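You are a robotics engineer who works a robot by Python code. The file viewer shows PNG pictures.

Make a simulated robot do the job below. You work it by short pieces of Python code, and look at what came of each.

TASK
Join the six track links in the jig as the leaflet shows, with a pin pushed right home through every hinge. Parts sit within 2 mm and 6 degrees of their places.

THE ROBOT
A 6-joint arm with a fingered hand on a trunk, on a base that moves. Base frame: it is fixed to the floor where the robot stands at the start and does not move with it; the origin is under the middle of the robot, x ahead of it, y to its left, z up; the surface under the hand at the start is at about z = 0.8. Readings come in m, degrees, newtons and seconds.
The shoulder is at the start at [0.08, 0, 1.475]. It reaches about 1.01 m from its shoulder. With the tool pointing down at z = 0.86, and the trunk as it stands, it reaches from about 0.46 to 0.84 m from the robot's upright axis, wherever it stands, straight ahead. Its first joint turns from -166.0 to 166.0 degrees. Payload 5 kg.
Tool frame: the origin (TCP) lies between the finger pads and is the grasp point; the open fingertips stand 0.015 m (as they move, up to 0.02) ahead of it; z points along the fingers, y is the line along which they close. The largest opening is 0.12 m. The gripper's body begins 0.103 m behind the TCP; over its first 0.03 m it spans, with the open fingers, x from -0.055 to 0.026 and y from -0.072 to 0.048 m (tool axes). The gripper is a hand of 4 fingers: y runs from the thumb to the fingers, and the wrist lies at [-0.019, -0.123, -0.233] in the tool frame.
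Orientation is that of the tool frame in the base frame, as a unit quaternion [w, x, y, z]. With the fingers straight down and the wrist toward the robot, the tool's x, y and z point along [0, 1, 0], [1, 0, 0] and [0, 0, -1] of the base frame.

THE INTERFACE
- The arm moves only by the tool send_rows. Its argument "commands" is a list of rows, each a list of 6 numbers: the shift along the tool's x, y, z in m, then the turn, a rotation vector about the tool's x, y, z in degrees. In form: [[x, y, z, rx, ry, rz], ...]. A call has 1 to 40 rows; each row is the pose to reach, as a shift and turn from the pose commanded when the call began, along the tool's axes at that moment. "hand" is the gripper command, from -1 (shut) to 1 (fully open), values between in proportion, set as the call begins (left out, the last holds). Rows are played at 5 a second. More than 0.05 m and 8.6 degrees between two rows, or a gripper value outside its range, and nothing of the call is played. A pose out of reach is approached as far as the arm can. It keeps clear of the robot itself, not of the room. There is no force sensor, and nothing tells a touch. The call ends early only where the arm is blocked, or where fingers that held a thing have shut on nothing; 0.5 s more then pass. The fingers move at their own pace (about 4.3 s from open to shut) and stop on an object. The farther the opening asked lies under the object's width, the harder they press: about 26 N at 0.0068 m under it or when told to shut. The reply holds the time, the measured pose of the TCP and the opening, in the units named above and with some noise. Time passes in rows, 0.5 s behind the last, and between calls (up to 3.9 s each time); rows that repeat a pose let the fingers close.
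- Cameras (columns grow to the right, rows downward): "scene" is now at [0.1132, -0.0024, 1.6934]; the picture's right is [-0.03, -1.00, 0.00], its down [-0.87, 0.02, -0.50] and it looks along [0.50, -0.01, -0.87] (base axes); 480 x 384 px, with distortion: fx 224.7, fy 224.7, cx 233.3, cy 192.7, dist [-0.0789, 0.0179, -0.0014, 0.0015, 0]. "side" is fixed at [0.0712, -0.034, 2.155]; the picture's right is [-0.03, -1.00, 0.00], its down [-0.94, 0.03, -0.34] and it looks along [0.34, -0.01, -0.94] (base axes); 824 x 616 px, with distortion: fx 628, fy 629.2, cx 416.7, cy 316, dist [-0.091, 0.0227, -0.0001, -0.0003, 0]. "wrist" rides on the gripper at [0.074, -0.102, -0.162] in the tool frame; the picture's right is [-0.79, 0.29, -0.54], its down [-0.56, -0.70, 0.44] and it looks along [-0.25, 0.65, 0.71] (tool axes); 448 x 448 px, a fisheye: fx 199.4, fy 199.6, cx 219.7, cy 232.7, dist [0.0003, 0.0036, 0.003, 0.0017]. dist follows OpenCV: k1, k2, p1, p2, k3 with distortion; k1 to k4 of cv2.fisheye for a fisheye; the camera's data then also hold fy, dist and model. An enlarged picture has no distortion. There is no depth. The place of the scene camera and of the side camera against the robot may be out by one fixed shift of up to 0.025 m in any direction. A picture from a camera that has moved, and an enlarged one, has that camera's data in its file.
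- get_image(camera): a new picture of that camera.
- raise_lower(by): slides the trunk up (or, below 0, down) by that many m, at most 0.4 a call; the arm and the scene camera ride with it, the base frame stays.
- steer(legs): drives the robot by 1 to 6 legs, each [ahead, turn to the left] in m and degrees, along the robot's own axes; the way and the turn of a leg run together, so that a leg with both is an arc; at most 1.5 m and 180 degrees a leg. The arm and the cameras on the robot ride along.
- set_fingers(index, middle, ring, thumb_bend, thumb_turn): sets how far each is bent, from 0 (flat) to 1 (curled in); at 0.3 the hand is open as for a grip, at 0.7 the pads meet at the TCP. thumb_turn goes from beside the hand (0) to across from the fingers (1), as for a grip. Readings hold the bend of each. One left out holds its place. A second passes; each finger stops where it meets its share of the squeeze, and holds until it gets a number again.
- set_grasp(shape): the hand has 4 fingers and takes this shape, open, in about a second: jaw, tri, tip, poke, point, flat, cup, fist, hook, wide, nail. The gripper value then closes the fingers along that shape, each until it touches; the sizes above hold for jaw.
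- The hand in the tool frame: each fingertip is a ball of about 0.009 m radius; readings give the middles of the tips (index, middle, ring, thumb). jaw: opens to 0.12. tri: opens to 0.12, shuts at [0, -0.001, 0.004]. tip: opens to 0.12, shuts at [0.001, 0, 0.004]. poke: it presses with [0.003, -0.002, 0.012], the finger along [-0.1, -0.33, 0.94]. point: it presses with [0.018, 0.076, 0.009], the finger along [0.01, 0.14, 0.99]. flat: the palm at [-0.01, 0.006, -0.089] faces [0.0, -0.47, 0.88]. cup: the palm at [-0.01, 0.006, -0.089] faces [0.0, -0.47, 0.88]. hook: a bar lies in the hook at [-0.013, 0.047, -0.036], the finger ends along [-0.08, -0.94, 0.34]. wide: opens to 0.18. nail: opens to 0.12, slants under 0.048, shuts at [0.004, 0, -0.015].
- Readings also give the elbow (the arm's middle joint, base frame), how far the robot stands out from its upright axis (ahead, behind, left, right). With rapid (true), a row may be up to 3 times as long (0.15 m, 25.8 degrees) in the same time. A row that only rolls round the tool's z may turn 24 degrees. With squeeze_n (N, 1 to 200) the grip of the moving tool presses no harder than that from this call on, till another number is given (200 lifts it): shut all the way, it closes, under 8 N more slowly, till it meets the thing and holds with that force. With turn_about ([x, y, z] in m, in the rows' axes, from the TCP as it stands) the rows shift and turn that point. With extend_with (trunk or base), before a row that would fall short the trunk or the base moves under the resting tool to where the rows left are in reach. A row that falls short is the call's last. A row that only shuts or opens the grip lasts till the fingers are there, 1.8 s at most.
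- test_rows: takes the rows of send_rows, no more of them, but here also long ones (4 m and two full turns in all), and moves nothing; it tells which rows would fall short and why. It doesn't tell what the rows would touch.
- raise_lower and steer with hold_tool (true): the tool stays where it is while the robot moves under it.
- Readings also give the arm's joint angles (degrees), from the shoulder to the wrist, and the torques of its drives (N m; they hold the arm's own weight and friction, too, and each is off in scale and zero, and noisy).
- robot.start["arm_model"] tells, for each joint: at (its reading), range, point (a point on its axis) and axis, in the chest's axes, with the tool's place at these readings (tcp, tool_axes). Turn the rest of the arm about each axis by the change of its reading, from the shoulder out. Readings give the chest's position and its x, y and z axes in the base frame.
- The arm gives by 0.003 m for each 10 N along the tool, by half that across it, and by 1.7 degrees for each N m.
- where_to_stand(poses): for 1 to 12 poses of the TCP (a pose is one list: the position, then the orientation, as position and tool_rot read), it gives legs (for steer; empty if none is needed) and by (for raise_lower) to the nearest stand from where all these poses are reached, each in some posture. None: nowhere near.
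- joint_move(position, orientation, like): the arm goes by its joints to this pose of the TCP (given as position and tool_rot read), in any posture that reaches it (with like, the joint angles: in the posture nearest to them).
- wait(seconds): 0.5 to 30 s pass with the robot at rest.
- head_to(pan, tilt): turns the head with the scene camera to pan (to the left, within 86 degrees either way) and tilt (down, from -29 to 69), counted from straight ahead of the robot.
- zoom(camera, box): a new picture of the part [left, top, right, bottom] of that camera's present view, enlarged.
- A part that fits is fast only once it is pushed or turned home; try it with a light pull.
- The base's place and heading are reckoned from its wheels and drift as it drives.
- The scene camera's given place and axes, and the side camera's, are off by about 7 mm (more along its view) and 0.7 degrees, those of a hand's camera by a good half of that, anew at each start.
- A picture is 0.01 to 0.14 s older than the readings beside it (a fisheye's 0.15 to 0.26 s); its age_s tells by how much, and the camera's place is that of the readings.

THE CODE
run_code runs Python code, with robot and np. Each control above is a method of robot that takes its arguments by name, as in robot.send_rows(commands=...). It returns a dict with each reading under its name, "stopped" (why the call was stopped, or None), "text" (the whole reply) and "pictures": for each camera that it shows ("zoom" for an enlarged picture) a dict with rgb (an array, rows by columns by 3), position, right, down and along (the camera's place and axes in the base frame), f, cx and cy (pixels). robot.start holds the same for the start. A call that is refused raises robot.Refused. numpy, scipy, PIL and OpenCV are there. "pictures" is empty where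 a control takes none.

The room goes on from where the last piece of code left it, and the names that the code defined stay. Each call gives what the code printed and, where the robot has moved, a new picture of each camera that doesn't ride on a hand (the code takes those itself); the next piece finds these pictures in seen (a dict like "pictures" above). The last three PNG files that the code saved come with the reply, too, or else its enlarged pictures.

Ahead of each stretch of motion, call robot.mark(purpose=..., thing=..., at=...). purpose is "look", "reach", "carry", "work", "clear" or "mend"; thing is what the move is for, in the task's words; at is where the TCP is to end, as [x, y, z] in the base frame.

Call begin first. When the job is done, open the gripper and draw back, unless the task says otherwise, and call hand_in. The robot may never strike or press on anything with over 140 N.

Request:
begin()

```text
The code runs in /workdir/runs/start0.
time_s: 0.0
position: [0.5847, -0.1113, 1.0691]
tool_rot: [0.0, 0.707, 0.707, 0.0]
finger_gap: 0.1195
shape: jaw
bend: [0.3, 0.3, 0.3, 0.3, 0.97]
fingertips: [[0.0078, 0.0681, 0.0044], [-0.0141, 0.0692, 0.0049], [-0.0356, 0.0683, 0.0001], [0.0003, -0.0692, 0.0017]]
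joint angles: [19.0, 14.1, 0.0, 121.0, 11.4, -99.4, -13.4]
joint torques: [-0.59, 16.8, 0.58, 8.99, 0.52, 1.24, 0.12]
elbow: [0.2133, -0.0464, 1.0891]
trunk travel left (down, up): [-0.754, 0.086]
robot x, y, heading: [0.0007, -0.0012, 0.3]
stands out: [0.677, 0.296, 0.338, 0.338]
chest position: [0.0006, 0.0004, 1.4746]
chest axes: [[1.0, 0.0, -0.0001], [0.0, 1.0, 0.0], [0.0001, 0.0, 1.0]]
head pan, tilt: [-1.5, 60.1]
at 0 s; pictures: scene, side
```

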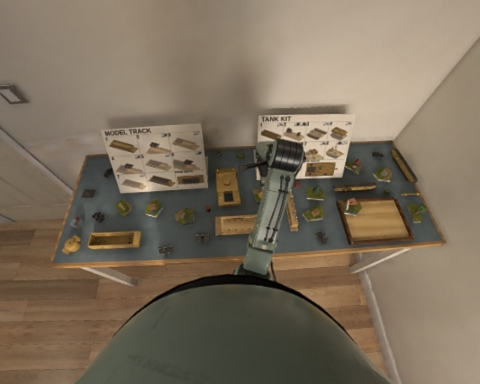

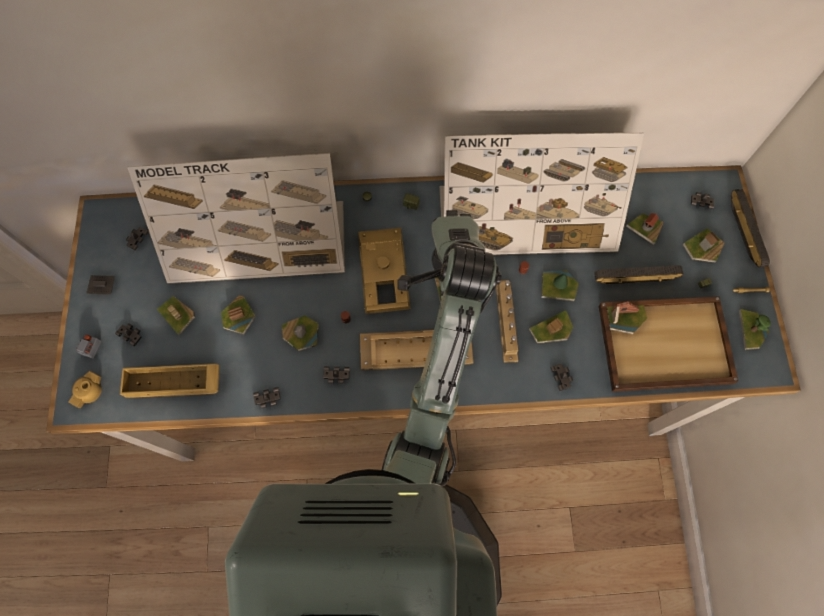

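```python
from PIL import Image
import cv2
def sv(p,name,scale=1):
    im=Image.fromarray(p['rgb'] if isinstance(p,dict) else p)
    if scale!=1: im=im.resize((int(im.width*scale),int(im.height*scale)),Image.LANCZOS)
    im.save(name)
def zoom(cam,box,name=None,scale=1):
    r=robot.zoom(camera=cam,box=box); p=r['pictures']['zoom']
    if name: sv(p,name,scale)
    return p
print(robot.start.keys())
print(robot.start['arm_model'])
z=zoom('side',[120,140,350,300],'a.png'); print({k:v for k,v in z.items() if k!='rgb'}, z['rgb'].shape)
z=zoom('side',[340,250,560,400],'b.png')
z=zoom('scene',[200,160,320,256],'c.png')
```

```text
dict_keys(['stopped', 'text', 'time_s', 'position', 'tool_rot', 'finger_gap', 'shape', 'bend', 'fingertips', 'joint angles', 'joint torques', 'elbow', 'trunk travel left (down, up)', 'robot x, y, heading', 'stands out', 'chest position', 'chest axes', 'head pan, tilt', 'pictures', 'arm_model'])
{'at': [18.98, 14.07, 0.0, 121.03, 11.44, -99.44, -13.44], 'range': [[-164.0, 164.0], [-66.0, 124.0], [0.0, 0.0], [2.0, 147.0], [-164.0, 164.0], [-115.0, 115.0], [-172.0, 172.0]], 'point': [[0.0799, 0.0001, 0.1051], [0.0799, 0.0001, 0.0001], [0.108, -0.0096, -0.1184], [0.209, -0.0444, -0.3854], [0.3075, -0.0783, -0.3357], [0.4618, -0.1313, -0.172], [0.5039, -0.1313, -0.2279]], 'axis': [[0.0001, 0.0, -1.0], [-0.3253, -0.9456, 0.0], [0.0, 0.0, 0.0], [-0.3253, -0.9456, 0.0], [0.6674, -0.2296, 0.7084], [-0.186, -0.9725, -0.14], [0.6019, -0.0001, -0.7986]], 'slides': [False, False, False, False, False, False, False], 'tcp': [0.5847, -0.1119, -0.4049], 'tool_axes': [[0.0004, 1.0, 0.0001], [1.0, -0.0004, 0.0001], [0.0001, 0.0001, -1.0]]}
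{'position': array([ 0.0712, -0.034 ,  2.155 ]), 'right': array([-0.0302, -0.9995,  0.    ]), 'down': array([-0.9398,  0.0284, -0.3405]), 'along': array([ 0.3403, -0.0103, -0.9403]), 'f': 2174.5, 'cx': 1055.0, 'cy': 646.6, 'age_s': 0.029} (613, 824, 3)
at 0 s; pictures: a.png, b.png, c.png
```

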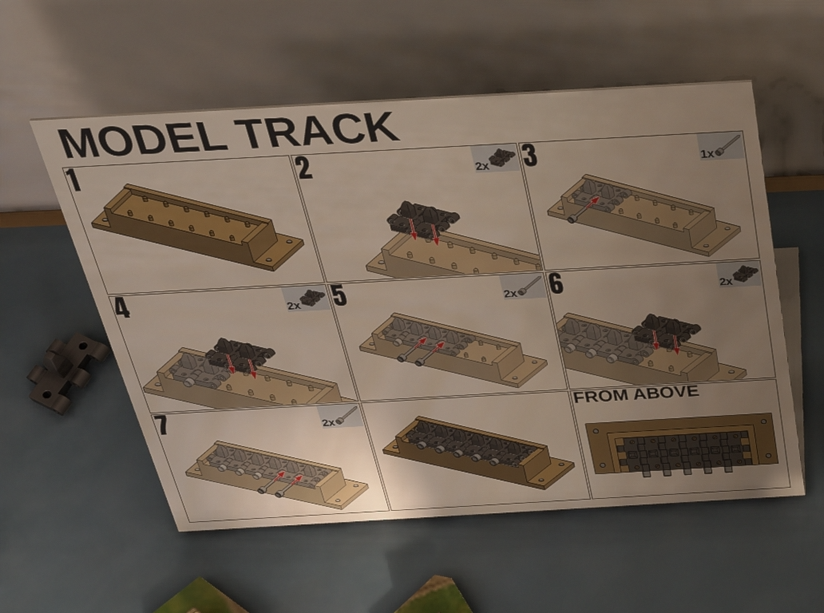

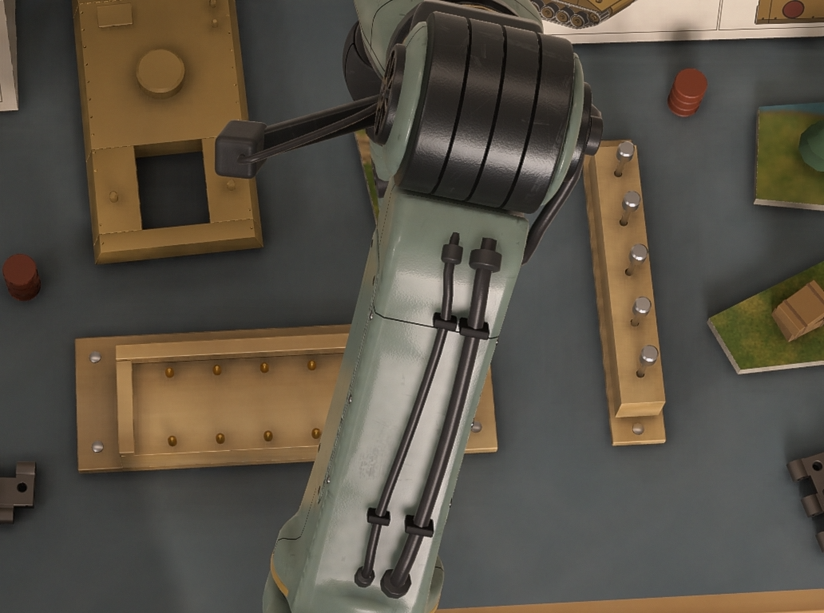

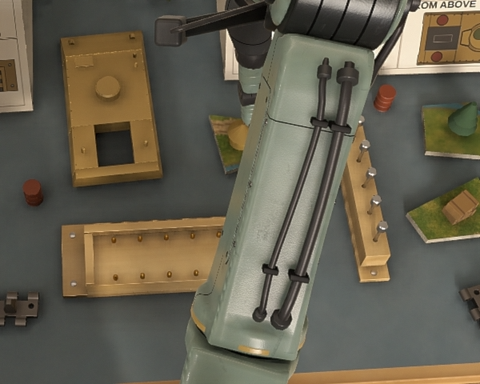

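```python
z=zoom('side',[195,160,335,265],'a.png',1.7)
z=zoom('side',[135,175,275,280],'b.png',1.7)
z=zoom('side',[270,230,345,286],'c.png',1.5)
```

```text
at 0 s; pictures: a.png, b.png, c.png
```

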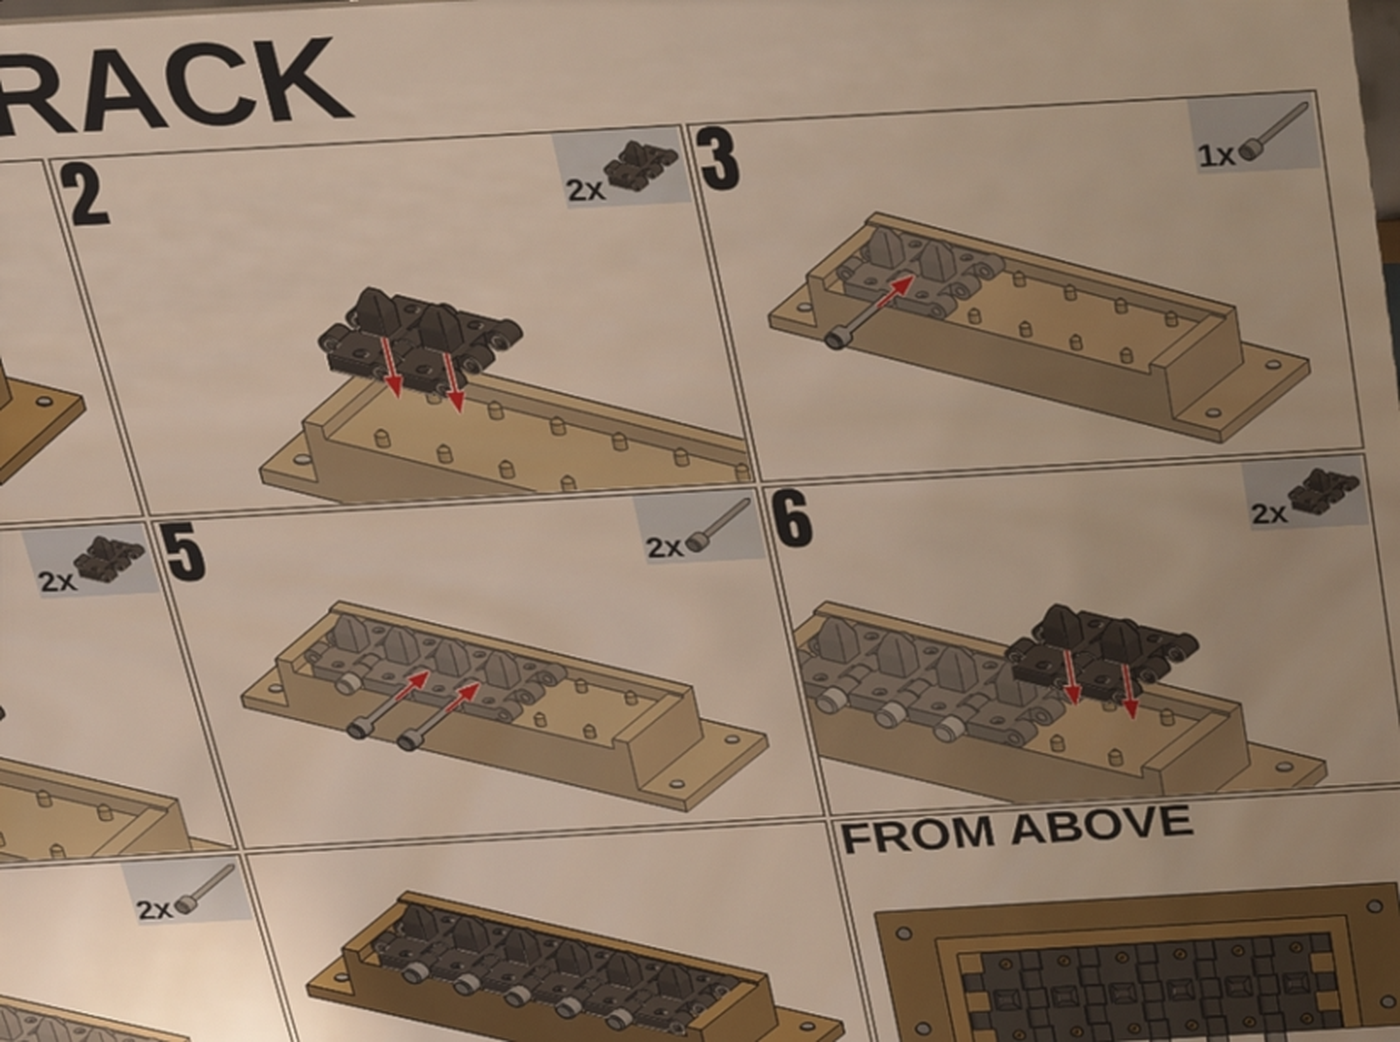

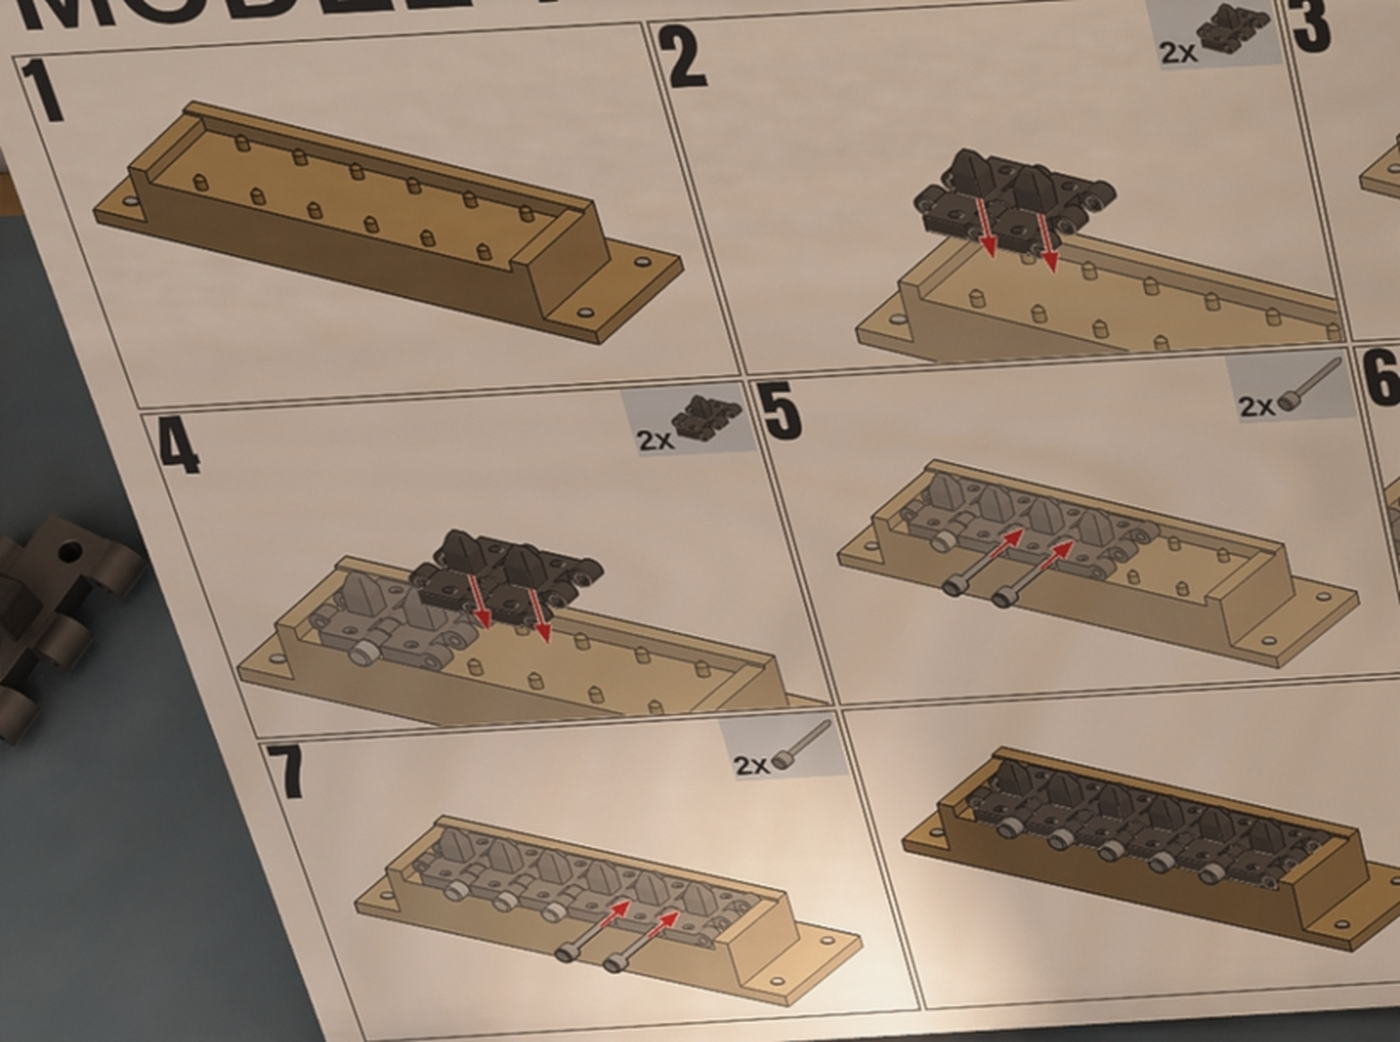

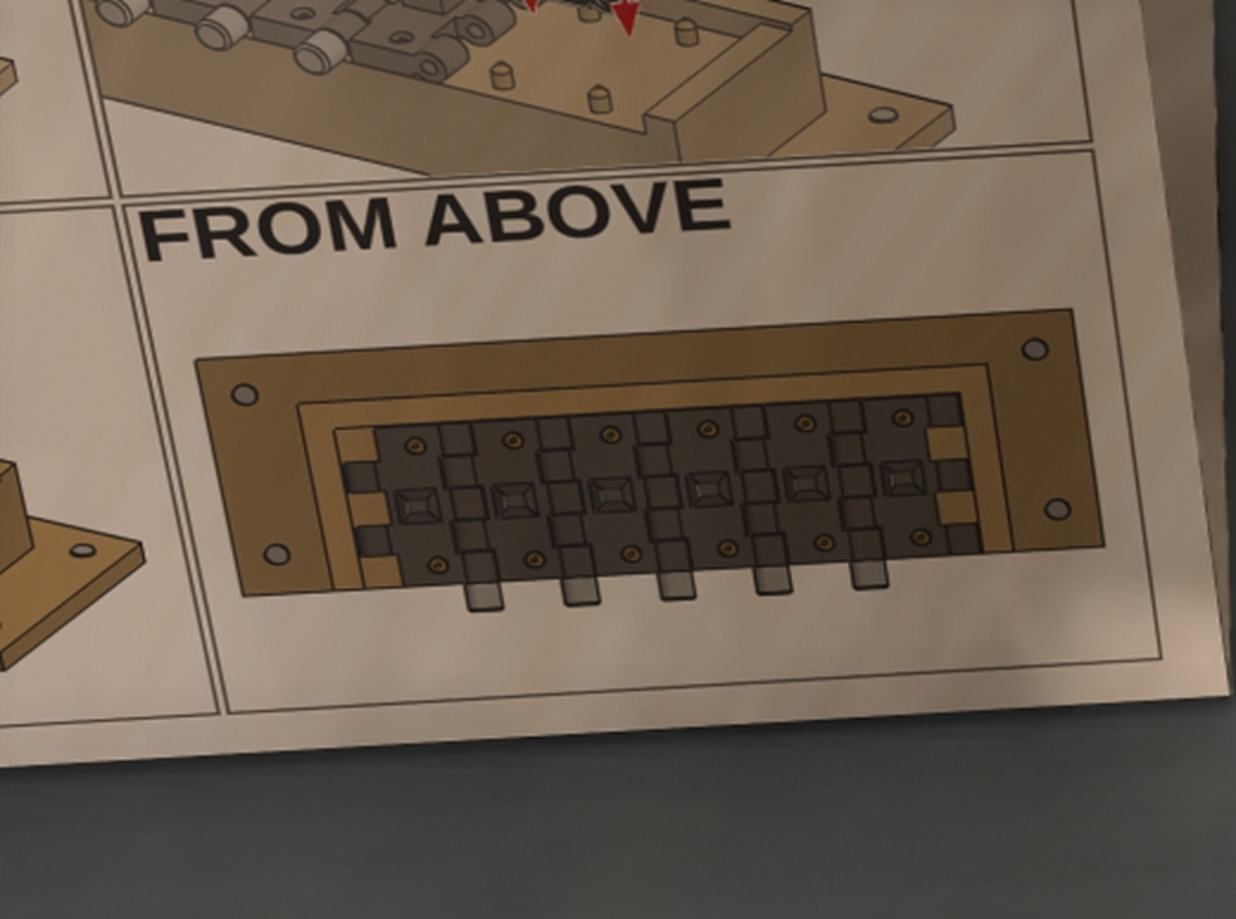

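```python
locs=[(135,238),(130,335),(267,398),(337,374),(562,375),(703,200)]
Z0=[]
for u,v in locs:
    Z0.append(zoom('side',[u-40,v-30,u+40,v+30]))
print([ (z['rgb'].shape,z['f']) for z in Z0])
m=np.vstack([np.hstack([z['rgb'][:600,:800] for z in Z0[:2]]),np.hstack([z['rgb'][:600,:800] for z in Z0[2:4]])]) if all(z['rgb'].shape[0]>=600 and z['rgb'].shape[1]>=800 for z in Z0) else None
def mosaic(ims,n):
    h=max(i.shape[0] for i in ims); w=max(i.shape[1] for i in ims)
    rows=(len(ims)+n-1)//n
    M=np.zeros((rows*h,n*w,3),np.uint8)
    for k,i in enumerate(ims):
        M[(k//n)*h:(k//n)*h+i.shape[0],(k%n)*w:(k%n)*w+i.shape[1]]=i
    return M
sv(mosaic([z['rgb'] for z in Z0[:4]],2),'a.png')
sv(mosaic([z['rgb'] for z in Z0[4:]],2),'b.png')
w=robot.get_image(camera='wrist')['pictures']['wrist']; sv(w,'c.png',2); print({k:v for k,v in w.items() if k!='rgb'})
```

```text
[((613, 824, 3), 6081.1), ((613, 824, 3), 6112.5), ((613, 824, 3), 6317.4), ((613, 824, 3), 6390.8), ((613, 824, 3), 6344.7), ((613, 824, 3), 6031.5)]
{'position': array([ 0.4832, -0.0377,  1.23  ]), 'right': array([ 0.289 , -0.7891,  0.5419]), 'down': array([-0.7002, -0.5603, -0.4425]), 'along': array([ 0.6529, -0.2516, -0.7145]), 'f': 199.4, 'cx': 219.7, 'cy': 232.7, 'fy': 199.6, 'dist': array([0.0003, 0.0036, 0.003 , 0.0017]), 'model': 'fisheye', 'age_s': 0.175}
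at 0 s; pictures: a.png, b.png, c.png
```

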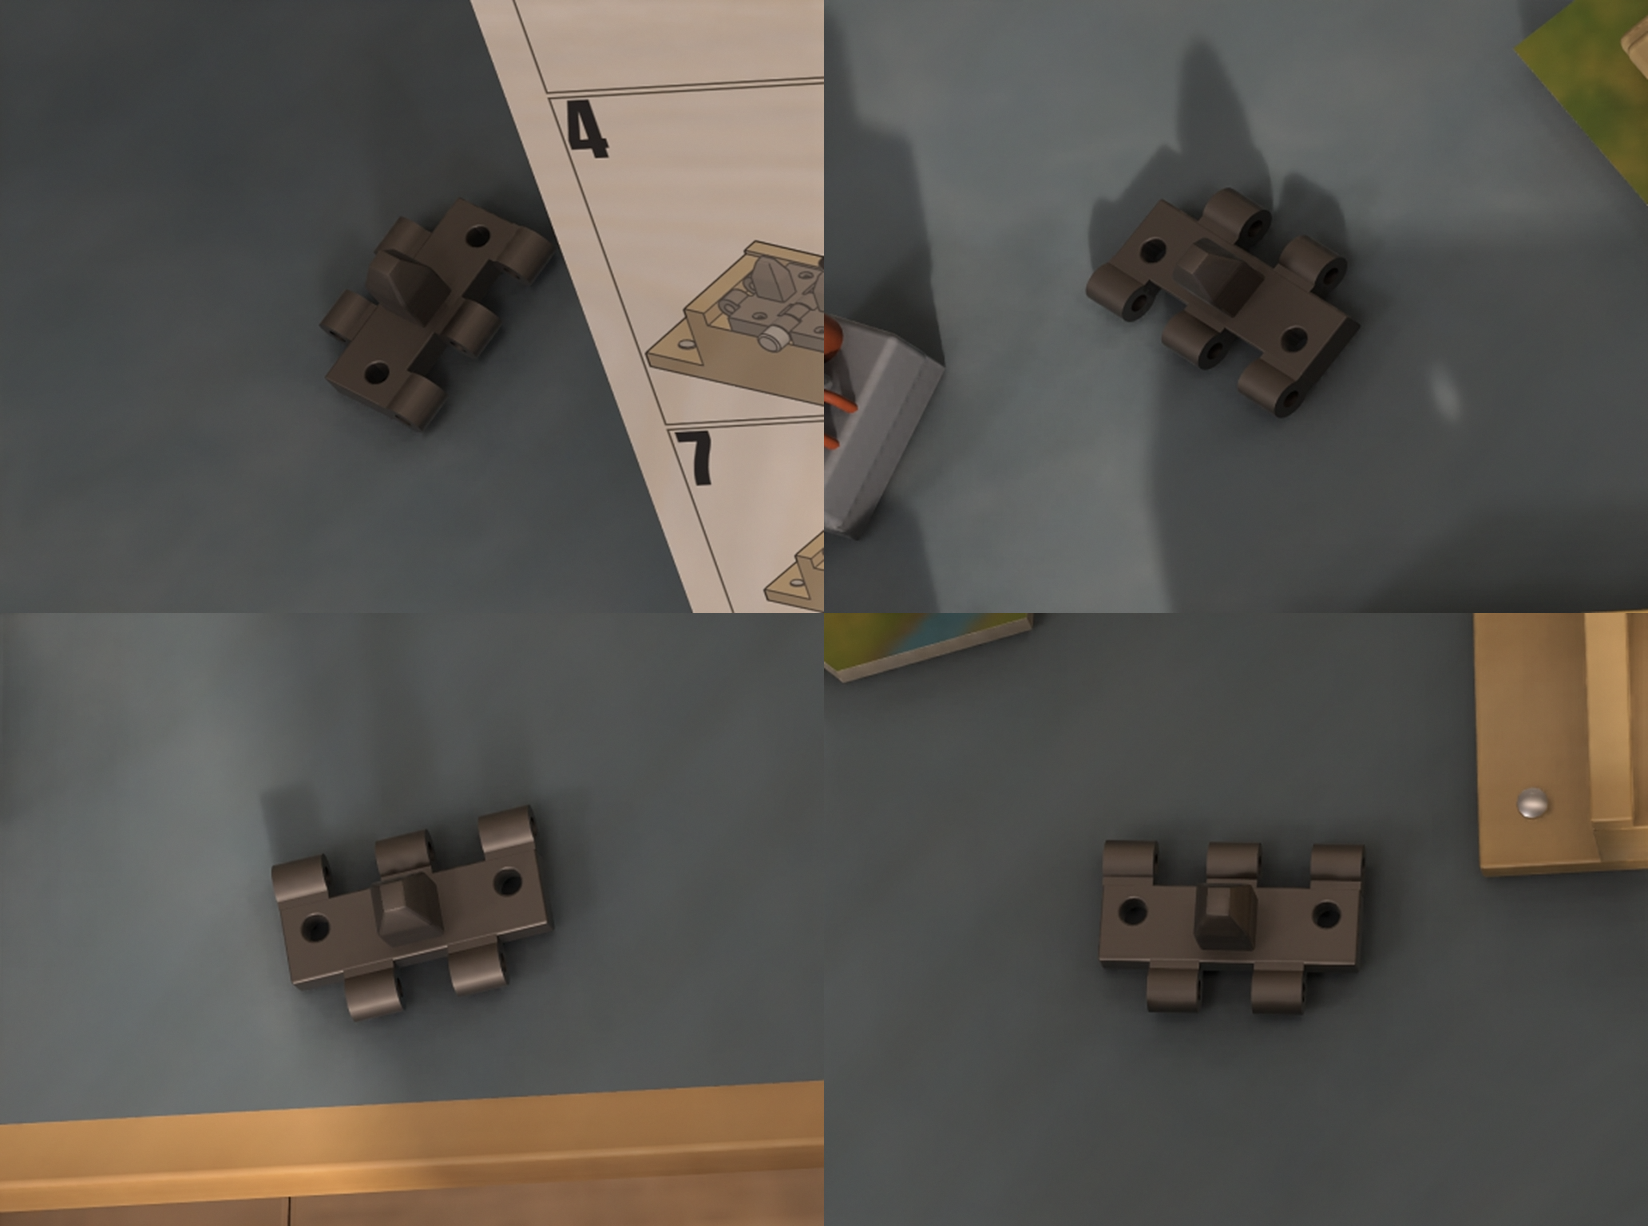

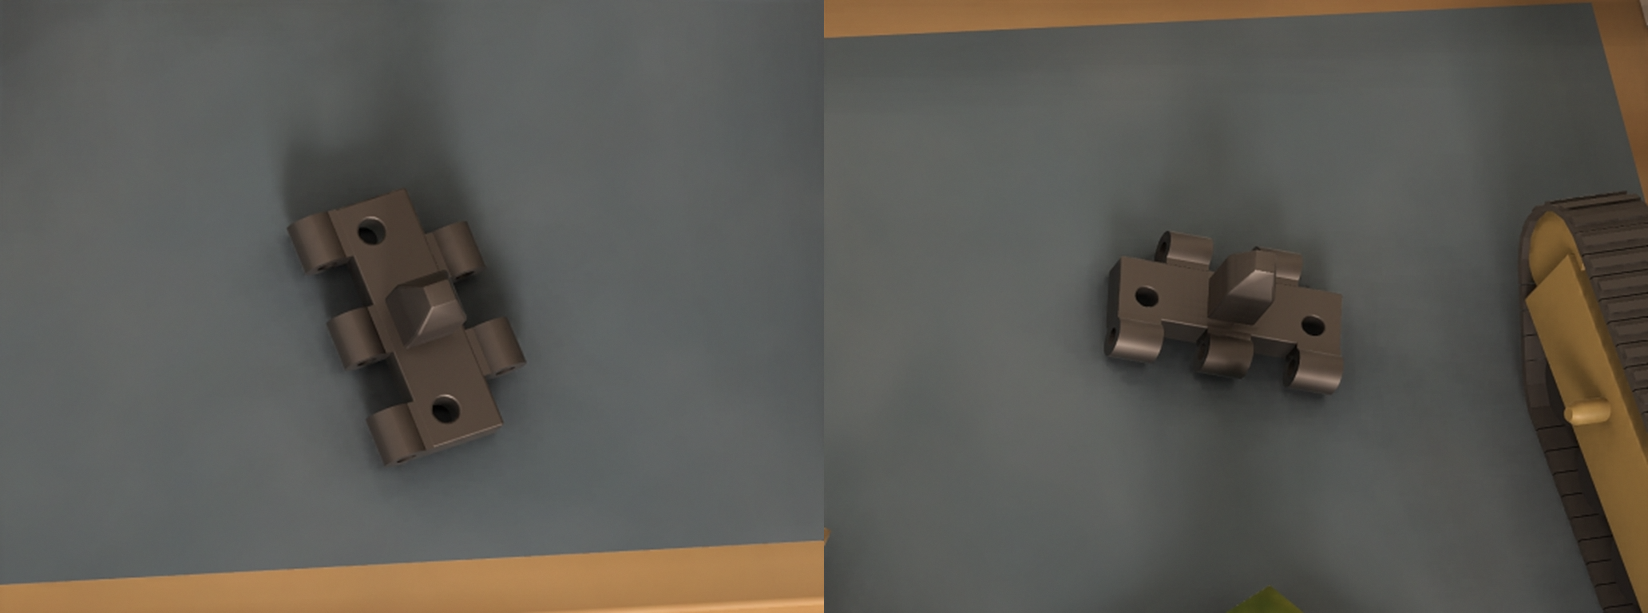

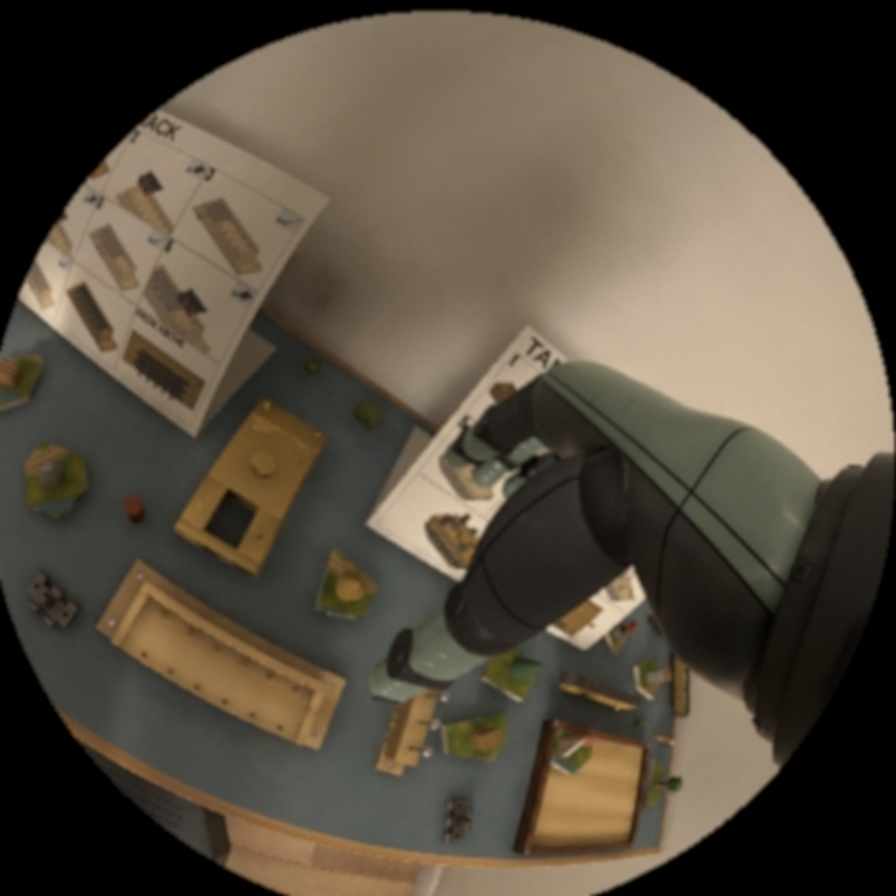

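```python
from scipy.spatial.transform import Rotation as Rot
from scipy.optimize import least_squares
np.set_printoptions(precision=4,suppress=True,linewidth=160)
def meta(p): return {k:v for k,v in p.items() if k!='rgb'}
W0=w
wj=zoom('wrist',[40,260,180,400]); print(meta(wj),wj['rgb'].shape)
wp=zoom('wrist',[170,315,245,390]); print(meta(wp))
wl=zoom('wrist',[195,372,270,447]); wl4=zoom('wrist',[0,262,75,337])
sv(wj,'a.png',2.5); sv(wp,'b.png',2); sv(mosaic([wl['rgb'],wl4['rgb']],2),'c.png',2)
print(meta(robot.start['pictures']['side']),meta(robot.start['pictures']['scene']))
print([m for m in dir(robot) if not m.startswith('_')])
```

```text
{'position': array([ 0.4832, -0.0377,  1.23  ]), 'right': array([ 0.289 , -0.7891,  0.5419]), 'down': array([-0.7002, -0.5603, -0.4425]), 'along': array([ 0.6529, -0.2516, -0.7145]), 'f': 223.5, 'cx': 479.1, 'cy': -31.4, 'age_s': 0.175} (448, 448, 3)
{'position': array([ 0.4832, -0.0377,  1.23  ]), 'right': array([ 0.289 , -0.7891,  0.5419]), 'down': array([-0.7002, -0.5603, -0.4425]), 'along': array([ 0.6529, -0.2516, -0.7145]), 'f': 756.4, 'cx': 285.6, 'cy': -331.4, 'age_s': 0.175}
{'position': array([ 0.0712, -0.034 ,  2.155 ]), 'right': array([-0.0302, -0.9995,  0.    ]), 'down': array([-0.9398,  0.0284, -0.3405]), 'along': array([ 0.3403, -0.0103, -0.9403]), 'f': 628.0, 'cx': 416.7, 'cy': 316.0, 'fy': 629.2, 'dist': array([-0.091 ,  0.0227, -0.0001, -0.0003,  0.    ]), 'model': 'radial', 'age_s': 0.029} {'position': array([ 0.1132, -0.0024,  1.6934]), 'right': array([-0.027 , -0.9996,  0.    ]), 'down': array([-0.8664,  0.0234, -0.4989]), 'along': array([ 0.4987, -0.0135, -0.8667]), 'f': 224.7, 'cx': 233.3, 'cy': 192.7, 'fy': 224.7, 'dist': array([-0.0789,  0.0179, -0.0014,  0.0015,  0.    ]), 'model': 'radial', 'age_s': 0.022}
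['Refused', 'start']
at 0 s; pictures: a.png, b.png, c.png
```

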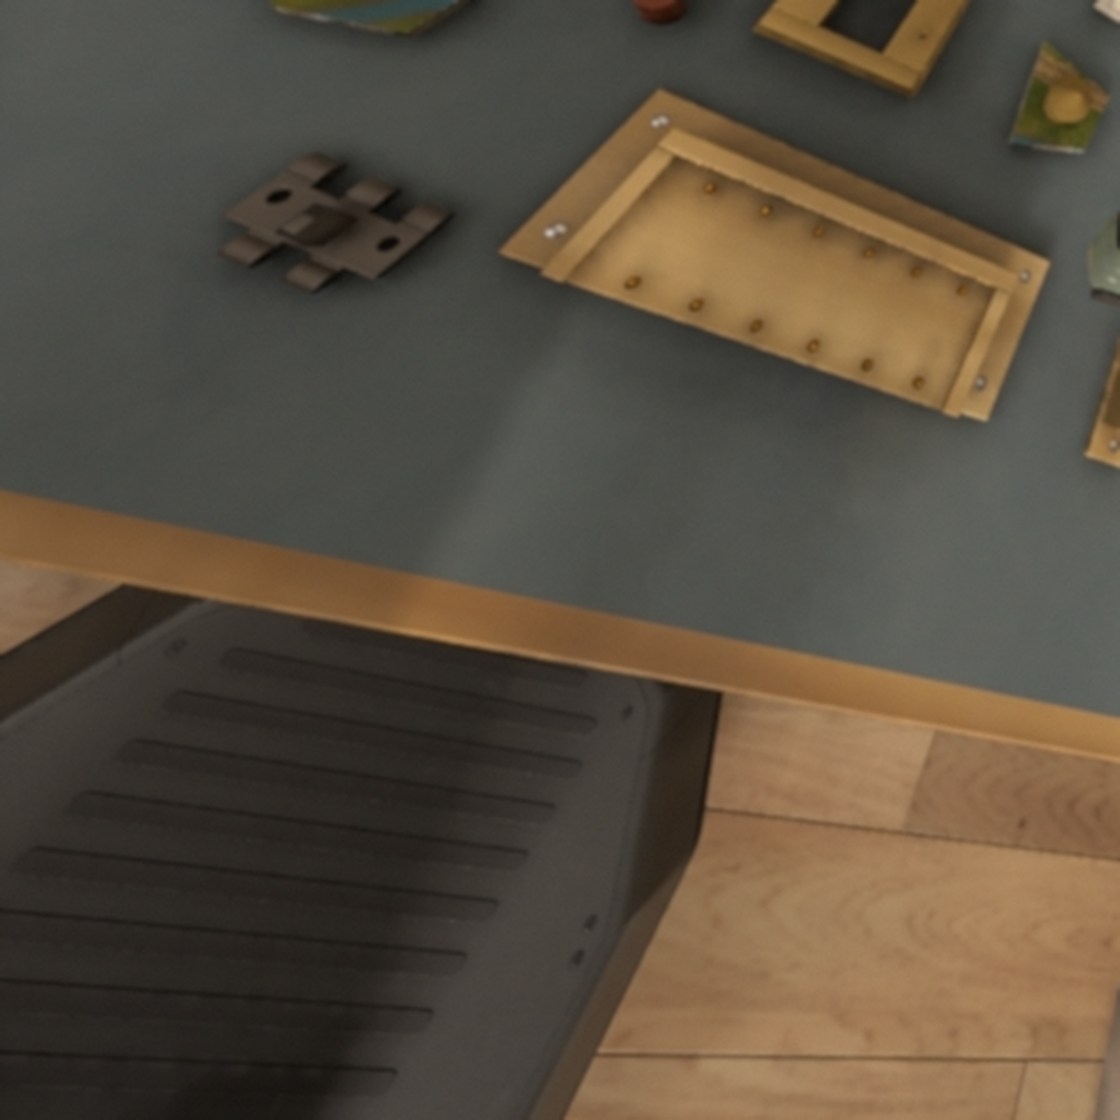

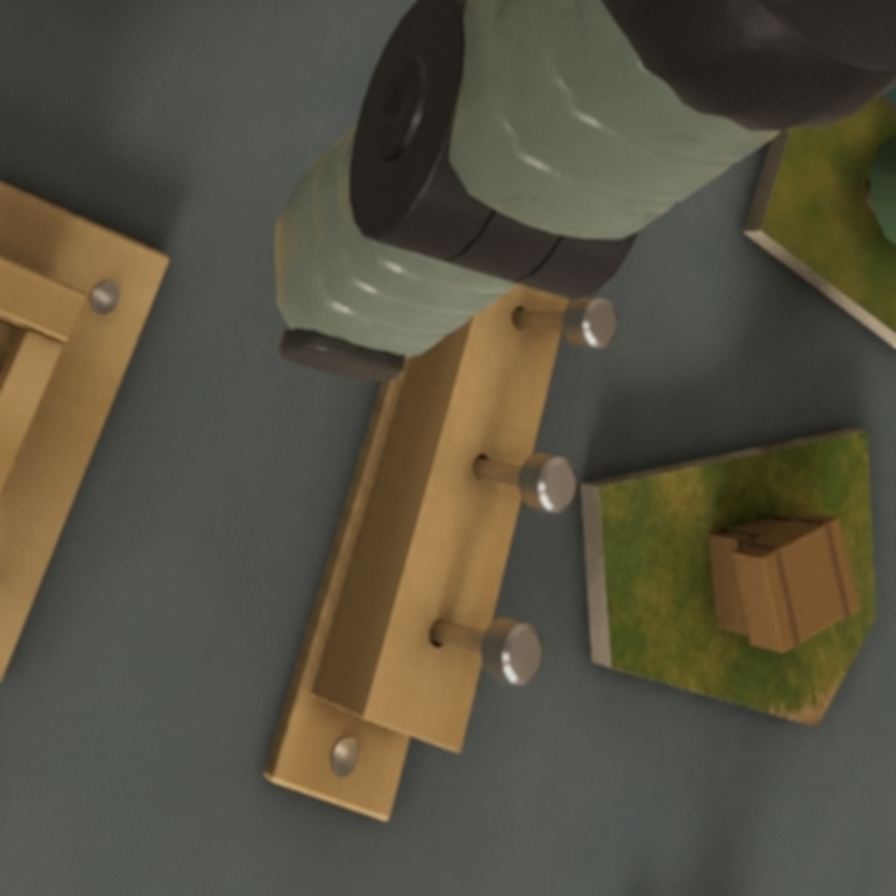

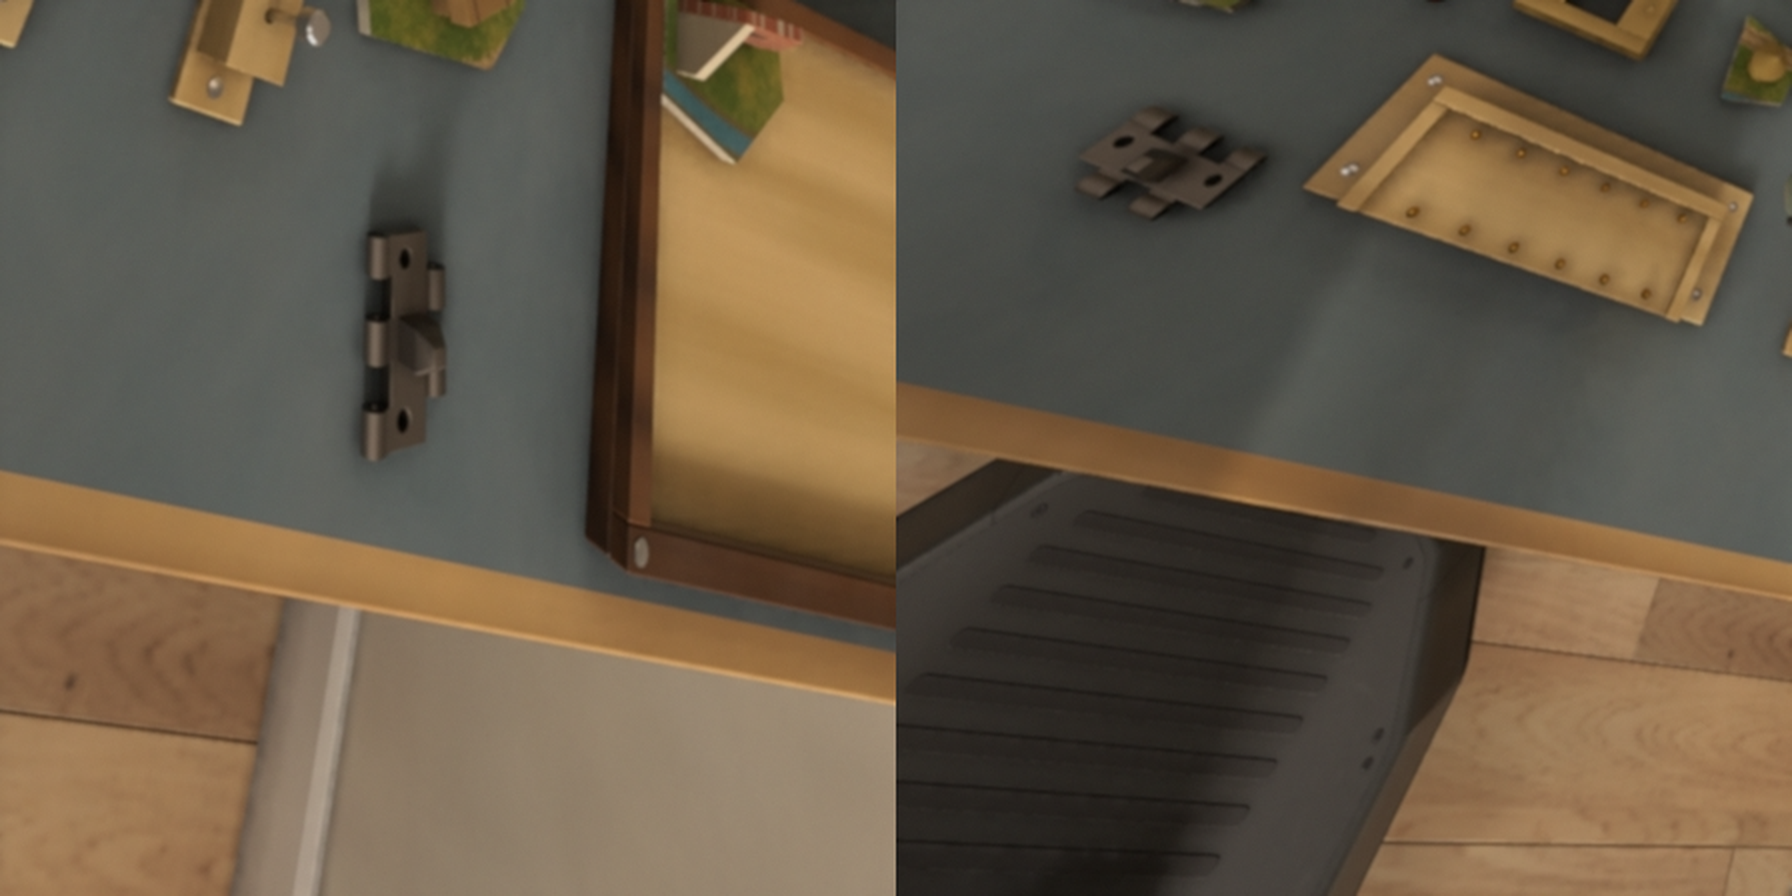

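```python
import pickle,os
def Rc(p):
    R=np.array([p['right'],p['down'],p['along']],float).T
    u,s,vt=np.linalg.svd(R); return u@vt
def proj(p,X):
    X=np.asarray(X,float); c=(X-p['position'])@Rc(p)
    x,y,z=c[...,0],c[...,1],c[...,2]
    fx=p['f']; fy=p.get('fy',fx)
    if p.get('model')=='fisheye':
        r=np.hypot(x,y)+1e-12; t=np.arctan2(r,z); k=p['dist']
        td=t*(1+k[0]*t**2+k[1]*t**4+k[2]*t**6+k[3]*t**8); a=x/r*td; b=y/r*td
    else:
        a=x/z; b=y/z
        if p.get('model')=='radial':
            k1,k2,p1,p2,k3=p['dist']; r2=a*a+b*b; s=1+k1*r2+k2*r2**2+k3*r2**3
            a,b=a*s+2*p1*a*b+p2*(r2+2*a*a), b*s+p1*(r2+2*b*b)+2*p2*a*b
    return np.stack([fx*a+p['cx'],fy*b+p['cy']],-1)
def ray(p,uv):
    uv=np.asarray(uv,float); fx=p['f']; fy=p.get('fy',fx)
    a=(uv[...,0]-p['cx'])/fx; b=(uv[...,1]-p['cy'])/fy
    if p.get('model')=='fisheye':
        td=np.hypot(a,b)+1e-12; t=td.copy(); k=p['dist']
        for _ in range(20): t=td/(1+k[0]*t**2+k[1]*t**4+k[2]*t**6+k[3]*t**8)
        d=np.stack([a/td*np.sin(t),b/td*np.sin(t),np.cos(t)],-1)
    else:
        if p.get('model')=='radial':
            k1,k2,p1,p2,k3=p['dist']; a0,b0=a,b
            for _ in range(30):
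                r2=a*a+b*b; s=1+k1*r2+k2*r2**2+k3*r2**3
                a,b=(a0-2*p1*a*b-p2*(r2+2*a*a))/s,(b0-p1*(r2+2*b*b)-2*p2*a*b)/s
        d=np.stack([a,b,np.ones_like(a)],-1)
    d=d@Rc(p).T
    return d/np.linalg.norm(d,axis=-1,keepdims=True)
def onz(p,uv,z):
    d=ray(p,uv); t=(z-p['position'][2])/d[...,2]
    return p['position']+d*t[...,None]
def tri(obs):
    A=np.zeros((3,3)); b=np.zeros(3)
    for p,uv in obs:
        d=ray(p,uv); M=np.eye(3)-np.outer(d,d); A+=M; b+=M@p['position']
    X=np.linalg.solve(A,b)
    e=[np.linalg.norm(np.cross(X-p['position'],ray(p,uv))) for p,uv in obs]
    return X,np.array(e)
SIDE=robot.start['pictures']['side']; SCENE0=robot.start['pictures']['scene']
def zoomat(cam,X,half,full=None):
    if full is None: full=SIDE if cam=='side' else robot.get_image(camera=cam)['pictures'][cam]
    u,v=proj(full,X); H,Wd=full['rgb'].shape[:2]; hv=half*H/Wd
    u=np.clip(u,half,Wd-half); v=np.clip(v,hv,H-hv)
    r=robot.zoom(camera=cam,box=[float(u-half),float(v-hv),float(u+half),float(v+hv)])
    p=r['pictures']['zoom']; p['rd']={k:v for k,v in r.items() if k not in('pictures','text')}; p['cam']=cam
    return p
def grid(p,scale=2,step=50,gamma=1.0,crop=None):
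    im=p['rgb'] if isinstance(p,dict) else p
    x0=y0=0
    if crop: x0,y0,x1,y1=crop; im=im[y0:y1,x0:x1]
    if gamma!=1: im=(255*(im/255.)**gamma).astype(np.uint8)
    h,w=im.shape[:2]
    im=cv2.resize(im,None,fx=scale,fy=scale,interpolation=cv2.INTER_CUBIC)
    for x in range(-(-x0//step)*step,x0+w,step):
        X=int((x-x0+.5)*scale); cv2.putText(im,str(x),(X+2,12),0,0.4,(255,255,0),1)
        for y in range(-(-y0//step)*step,y0+h,step):
            Y=int((y-y0+.5)*scale); cv2.drawMarker(im,(X,Y),(0,255,255),cv2.MARKER_CROSS,5,1)
    for y in range(-(-y0//step)*step,y0+h,step): cv2.putText(im,str(y),(2,int((y-y0+.5)*scale)-2),0,0.4,(255,255,0),1)
    return im
for n,uv in zip(range(1,7),locs): print(n,onz(SIDE,uv,0.81))
for uv in [(48,432),(801,390),(742,165),(80,196)]: print('table',onz(SIDE,uv,0.8))
sj=zoomat('side',[0.48,0.0,0.83],60); print(sj['rd'].keys(),sj['f'])
sp=zoomat('side',[0.53,-0.25,0.84],64)
wj1=zoomat('wrist',[0.48,0.02,0.83],30); wj2=zoomat('wrist',[0.48,-0.11,0.83],30); print(wj1['f'],wj2['f'])
sv(grid(sj,2),'a.png'); sv(grid(sp,2),'b.png'); sv(mosaic([grid(wj1),grid(wj2)],2),'c.png')
```

```text
1 [0.7801 0.6302 0.81  ]
2 [0.5316 0.6102 0.81  ]
3 [0.3775 0.2845 0.81  ]
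4 [0.4274 0.1313 0.81  ]
5 [ 0.4096 -0.3663  0.81  ]
6 [ 0.8439 -0.7733  0.81  ]
table [0.3131 0.7771 0.8   ]
table [ 0.3564 -0.9179  0.8   ]
table [ 0.9519 -0.9055  0.8   ]
table [0.911  0.7967 0.8   ]
dict_keys(['stopped', '6.83 times; it has an f, cx and cy of its own']) 4291.7
592.3 762.9
at 0 s; pictures: a.png, b.png, c.png
```

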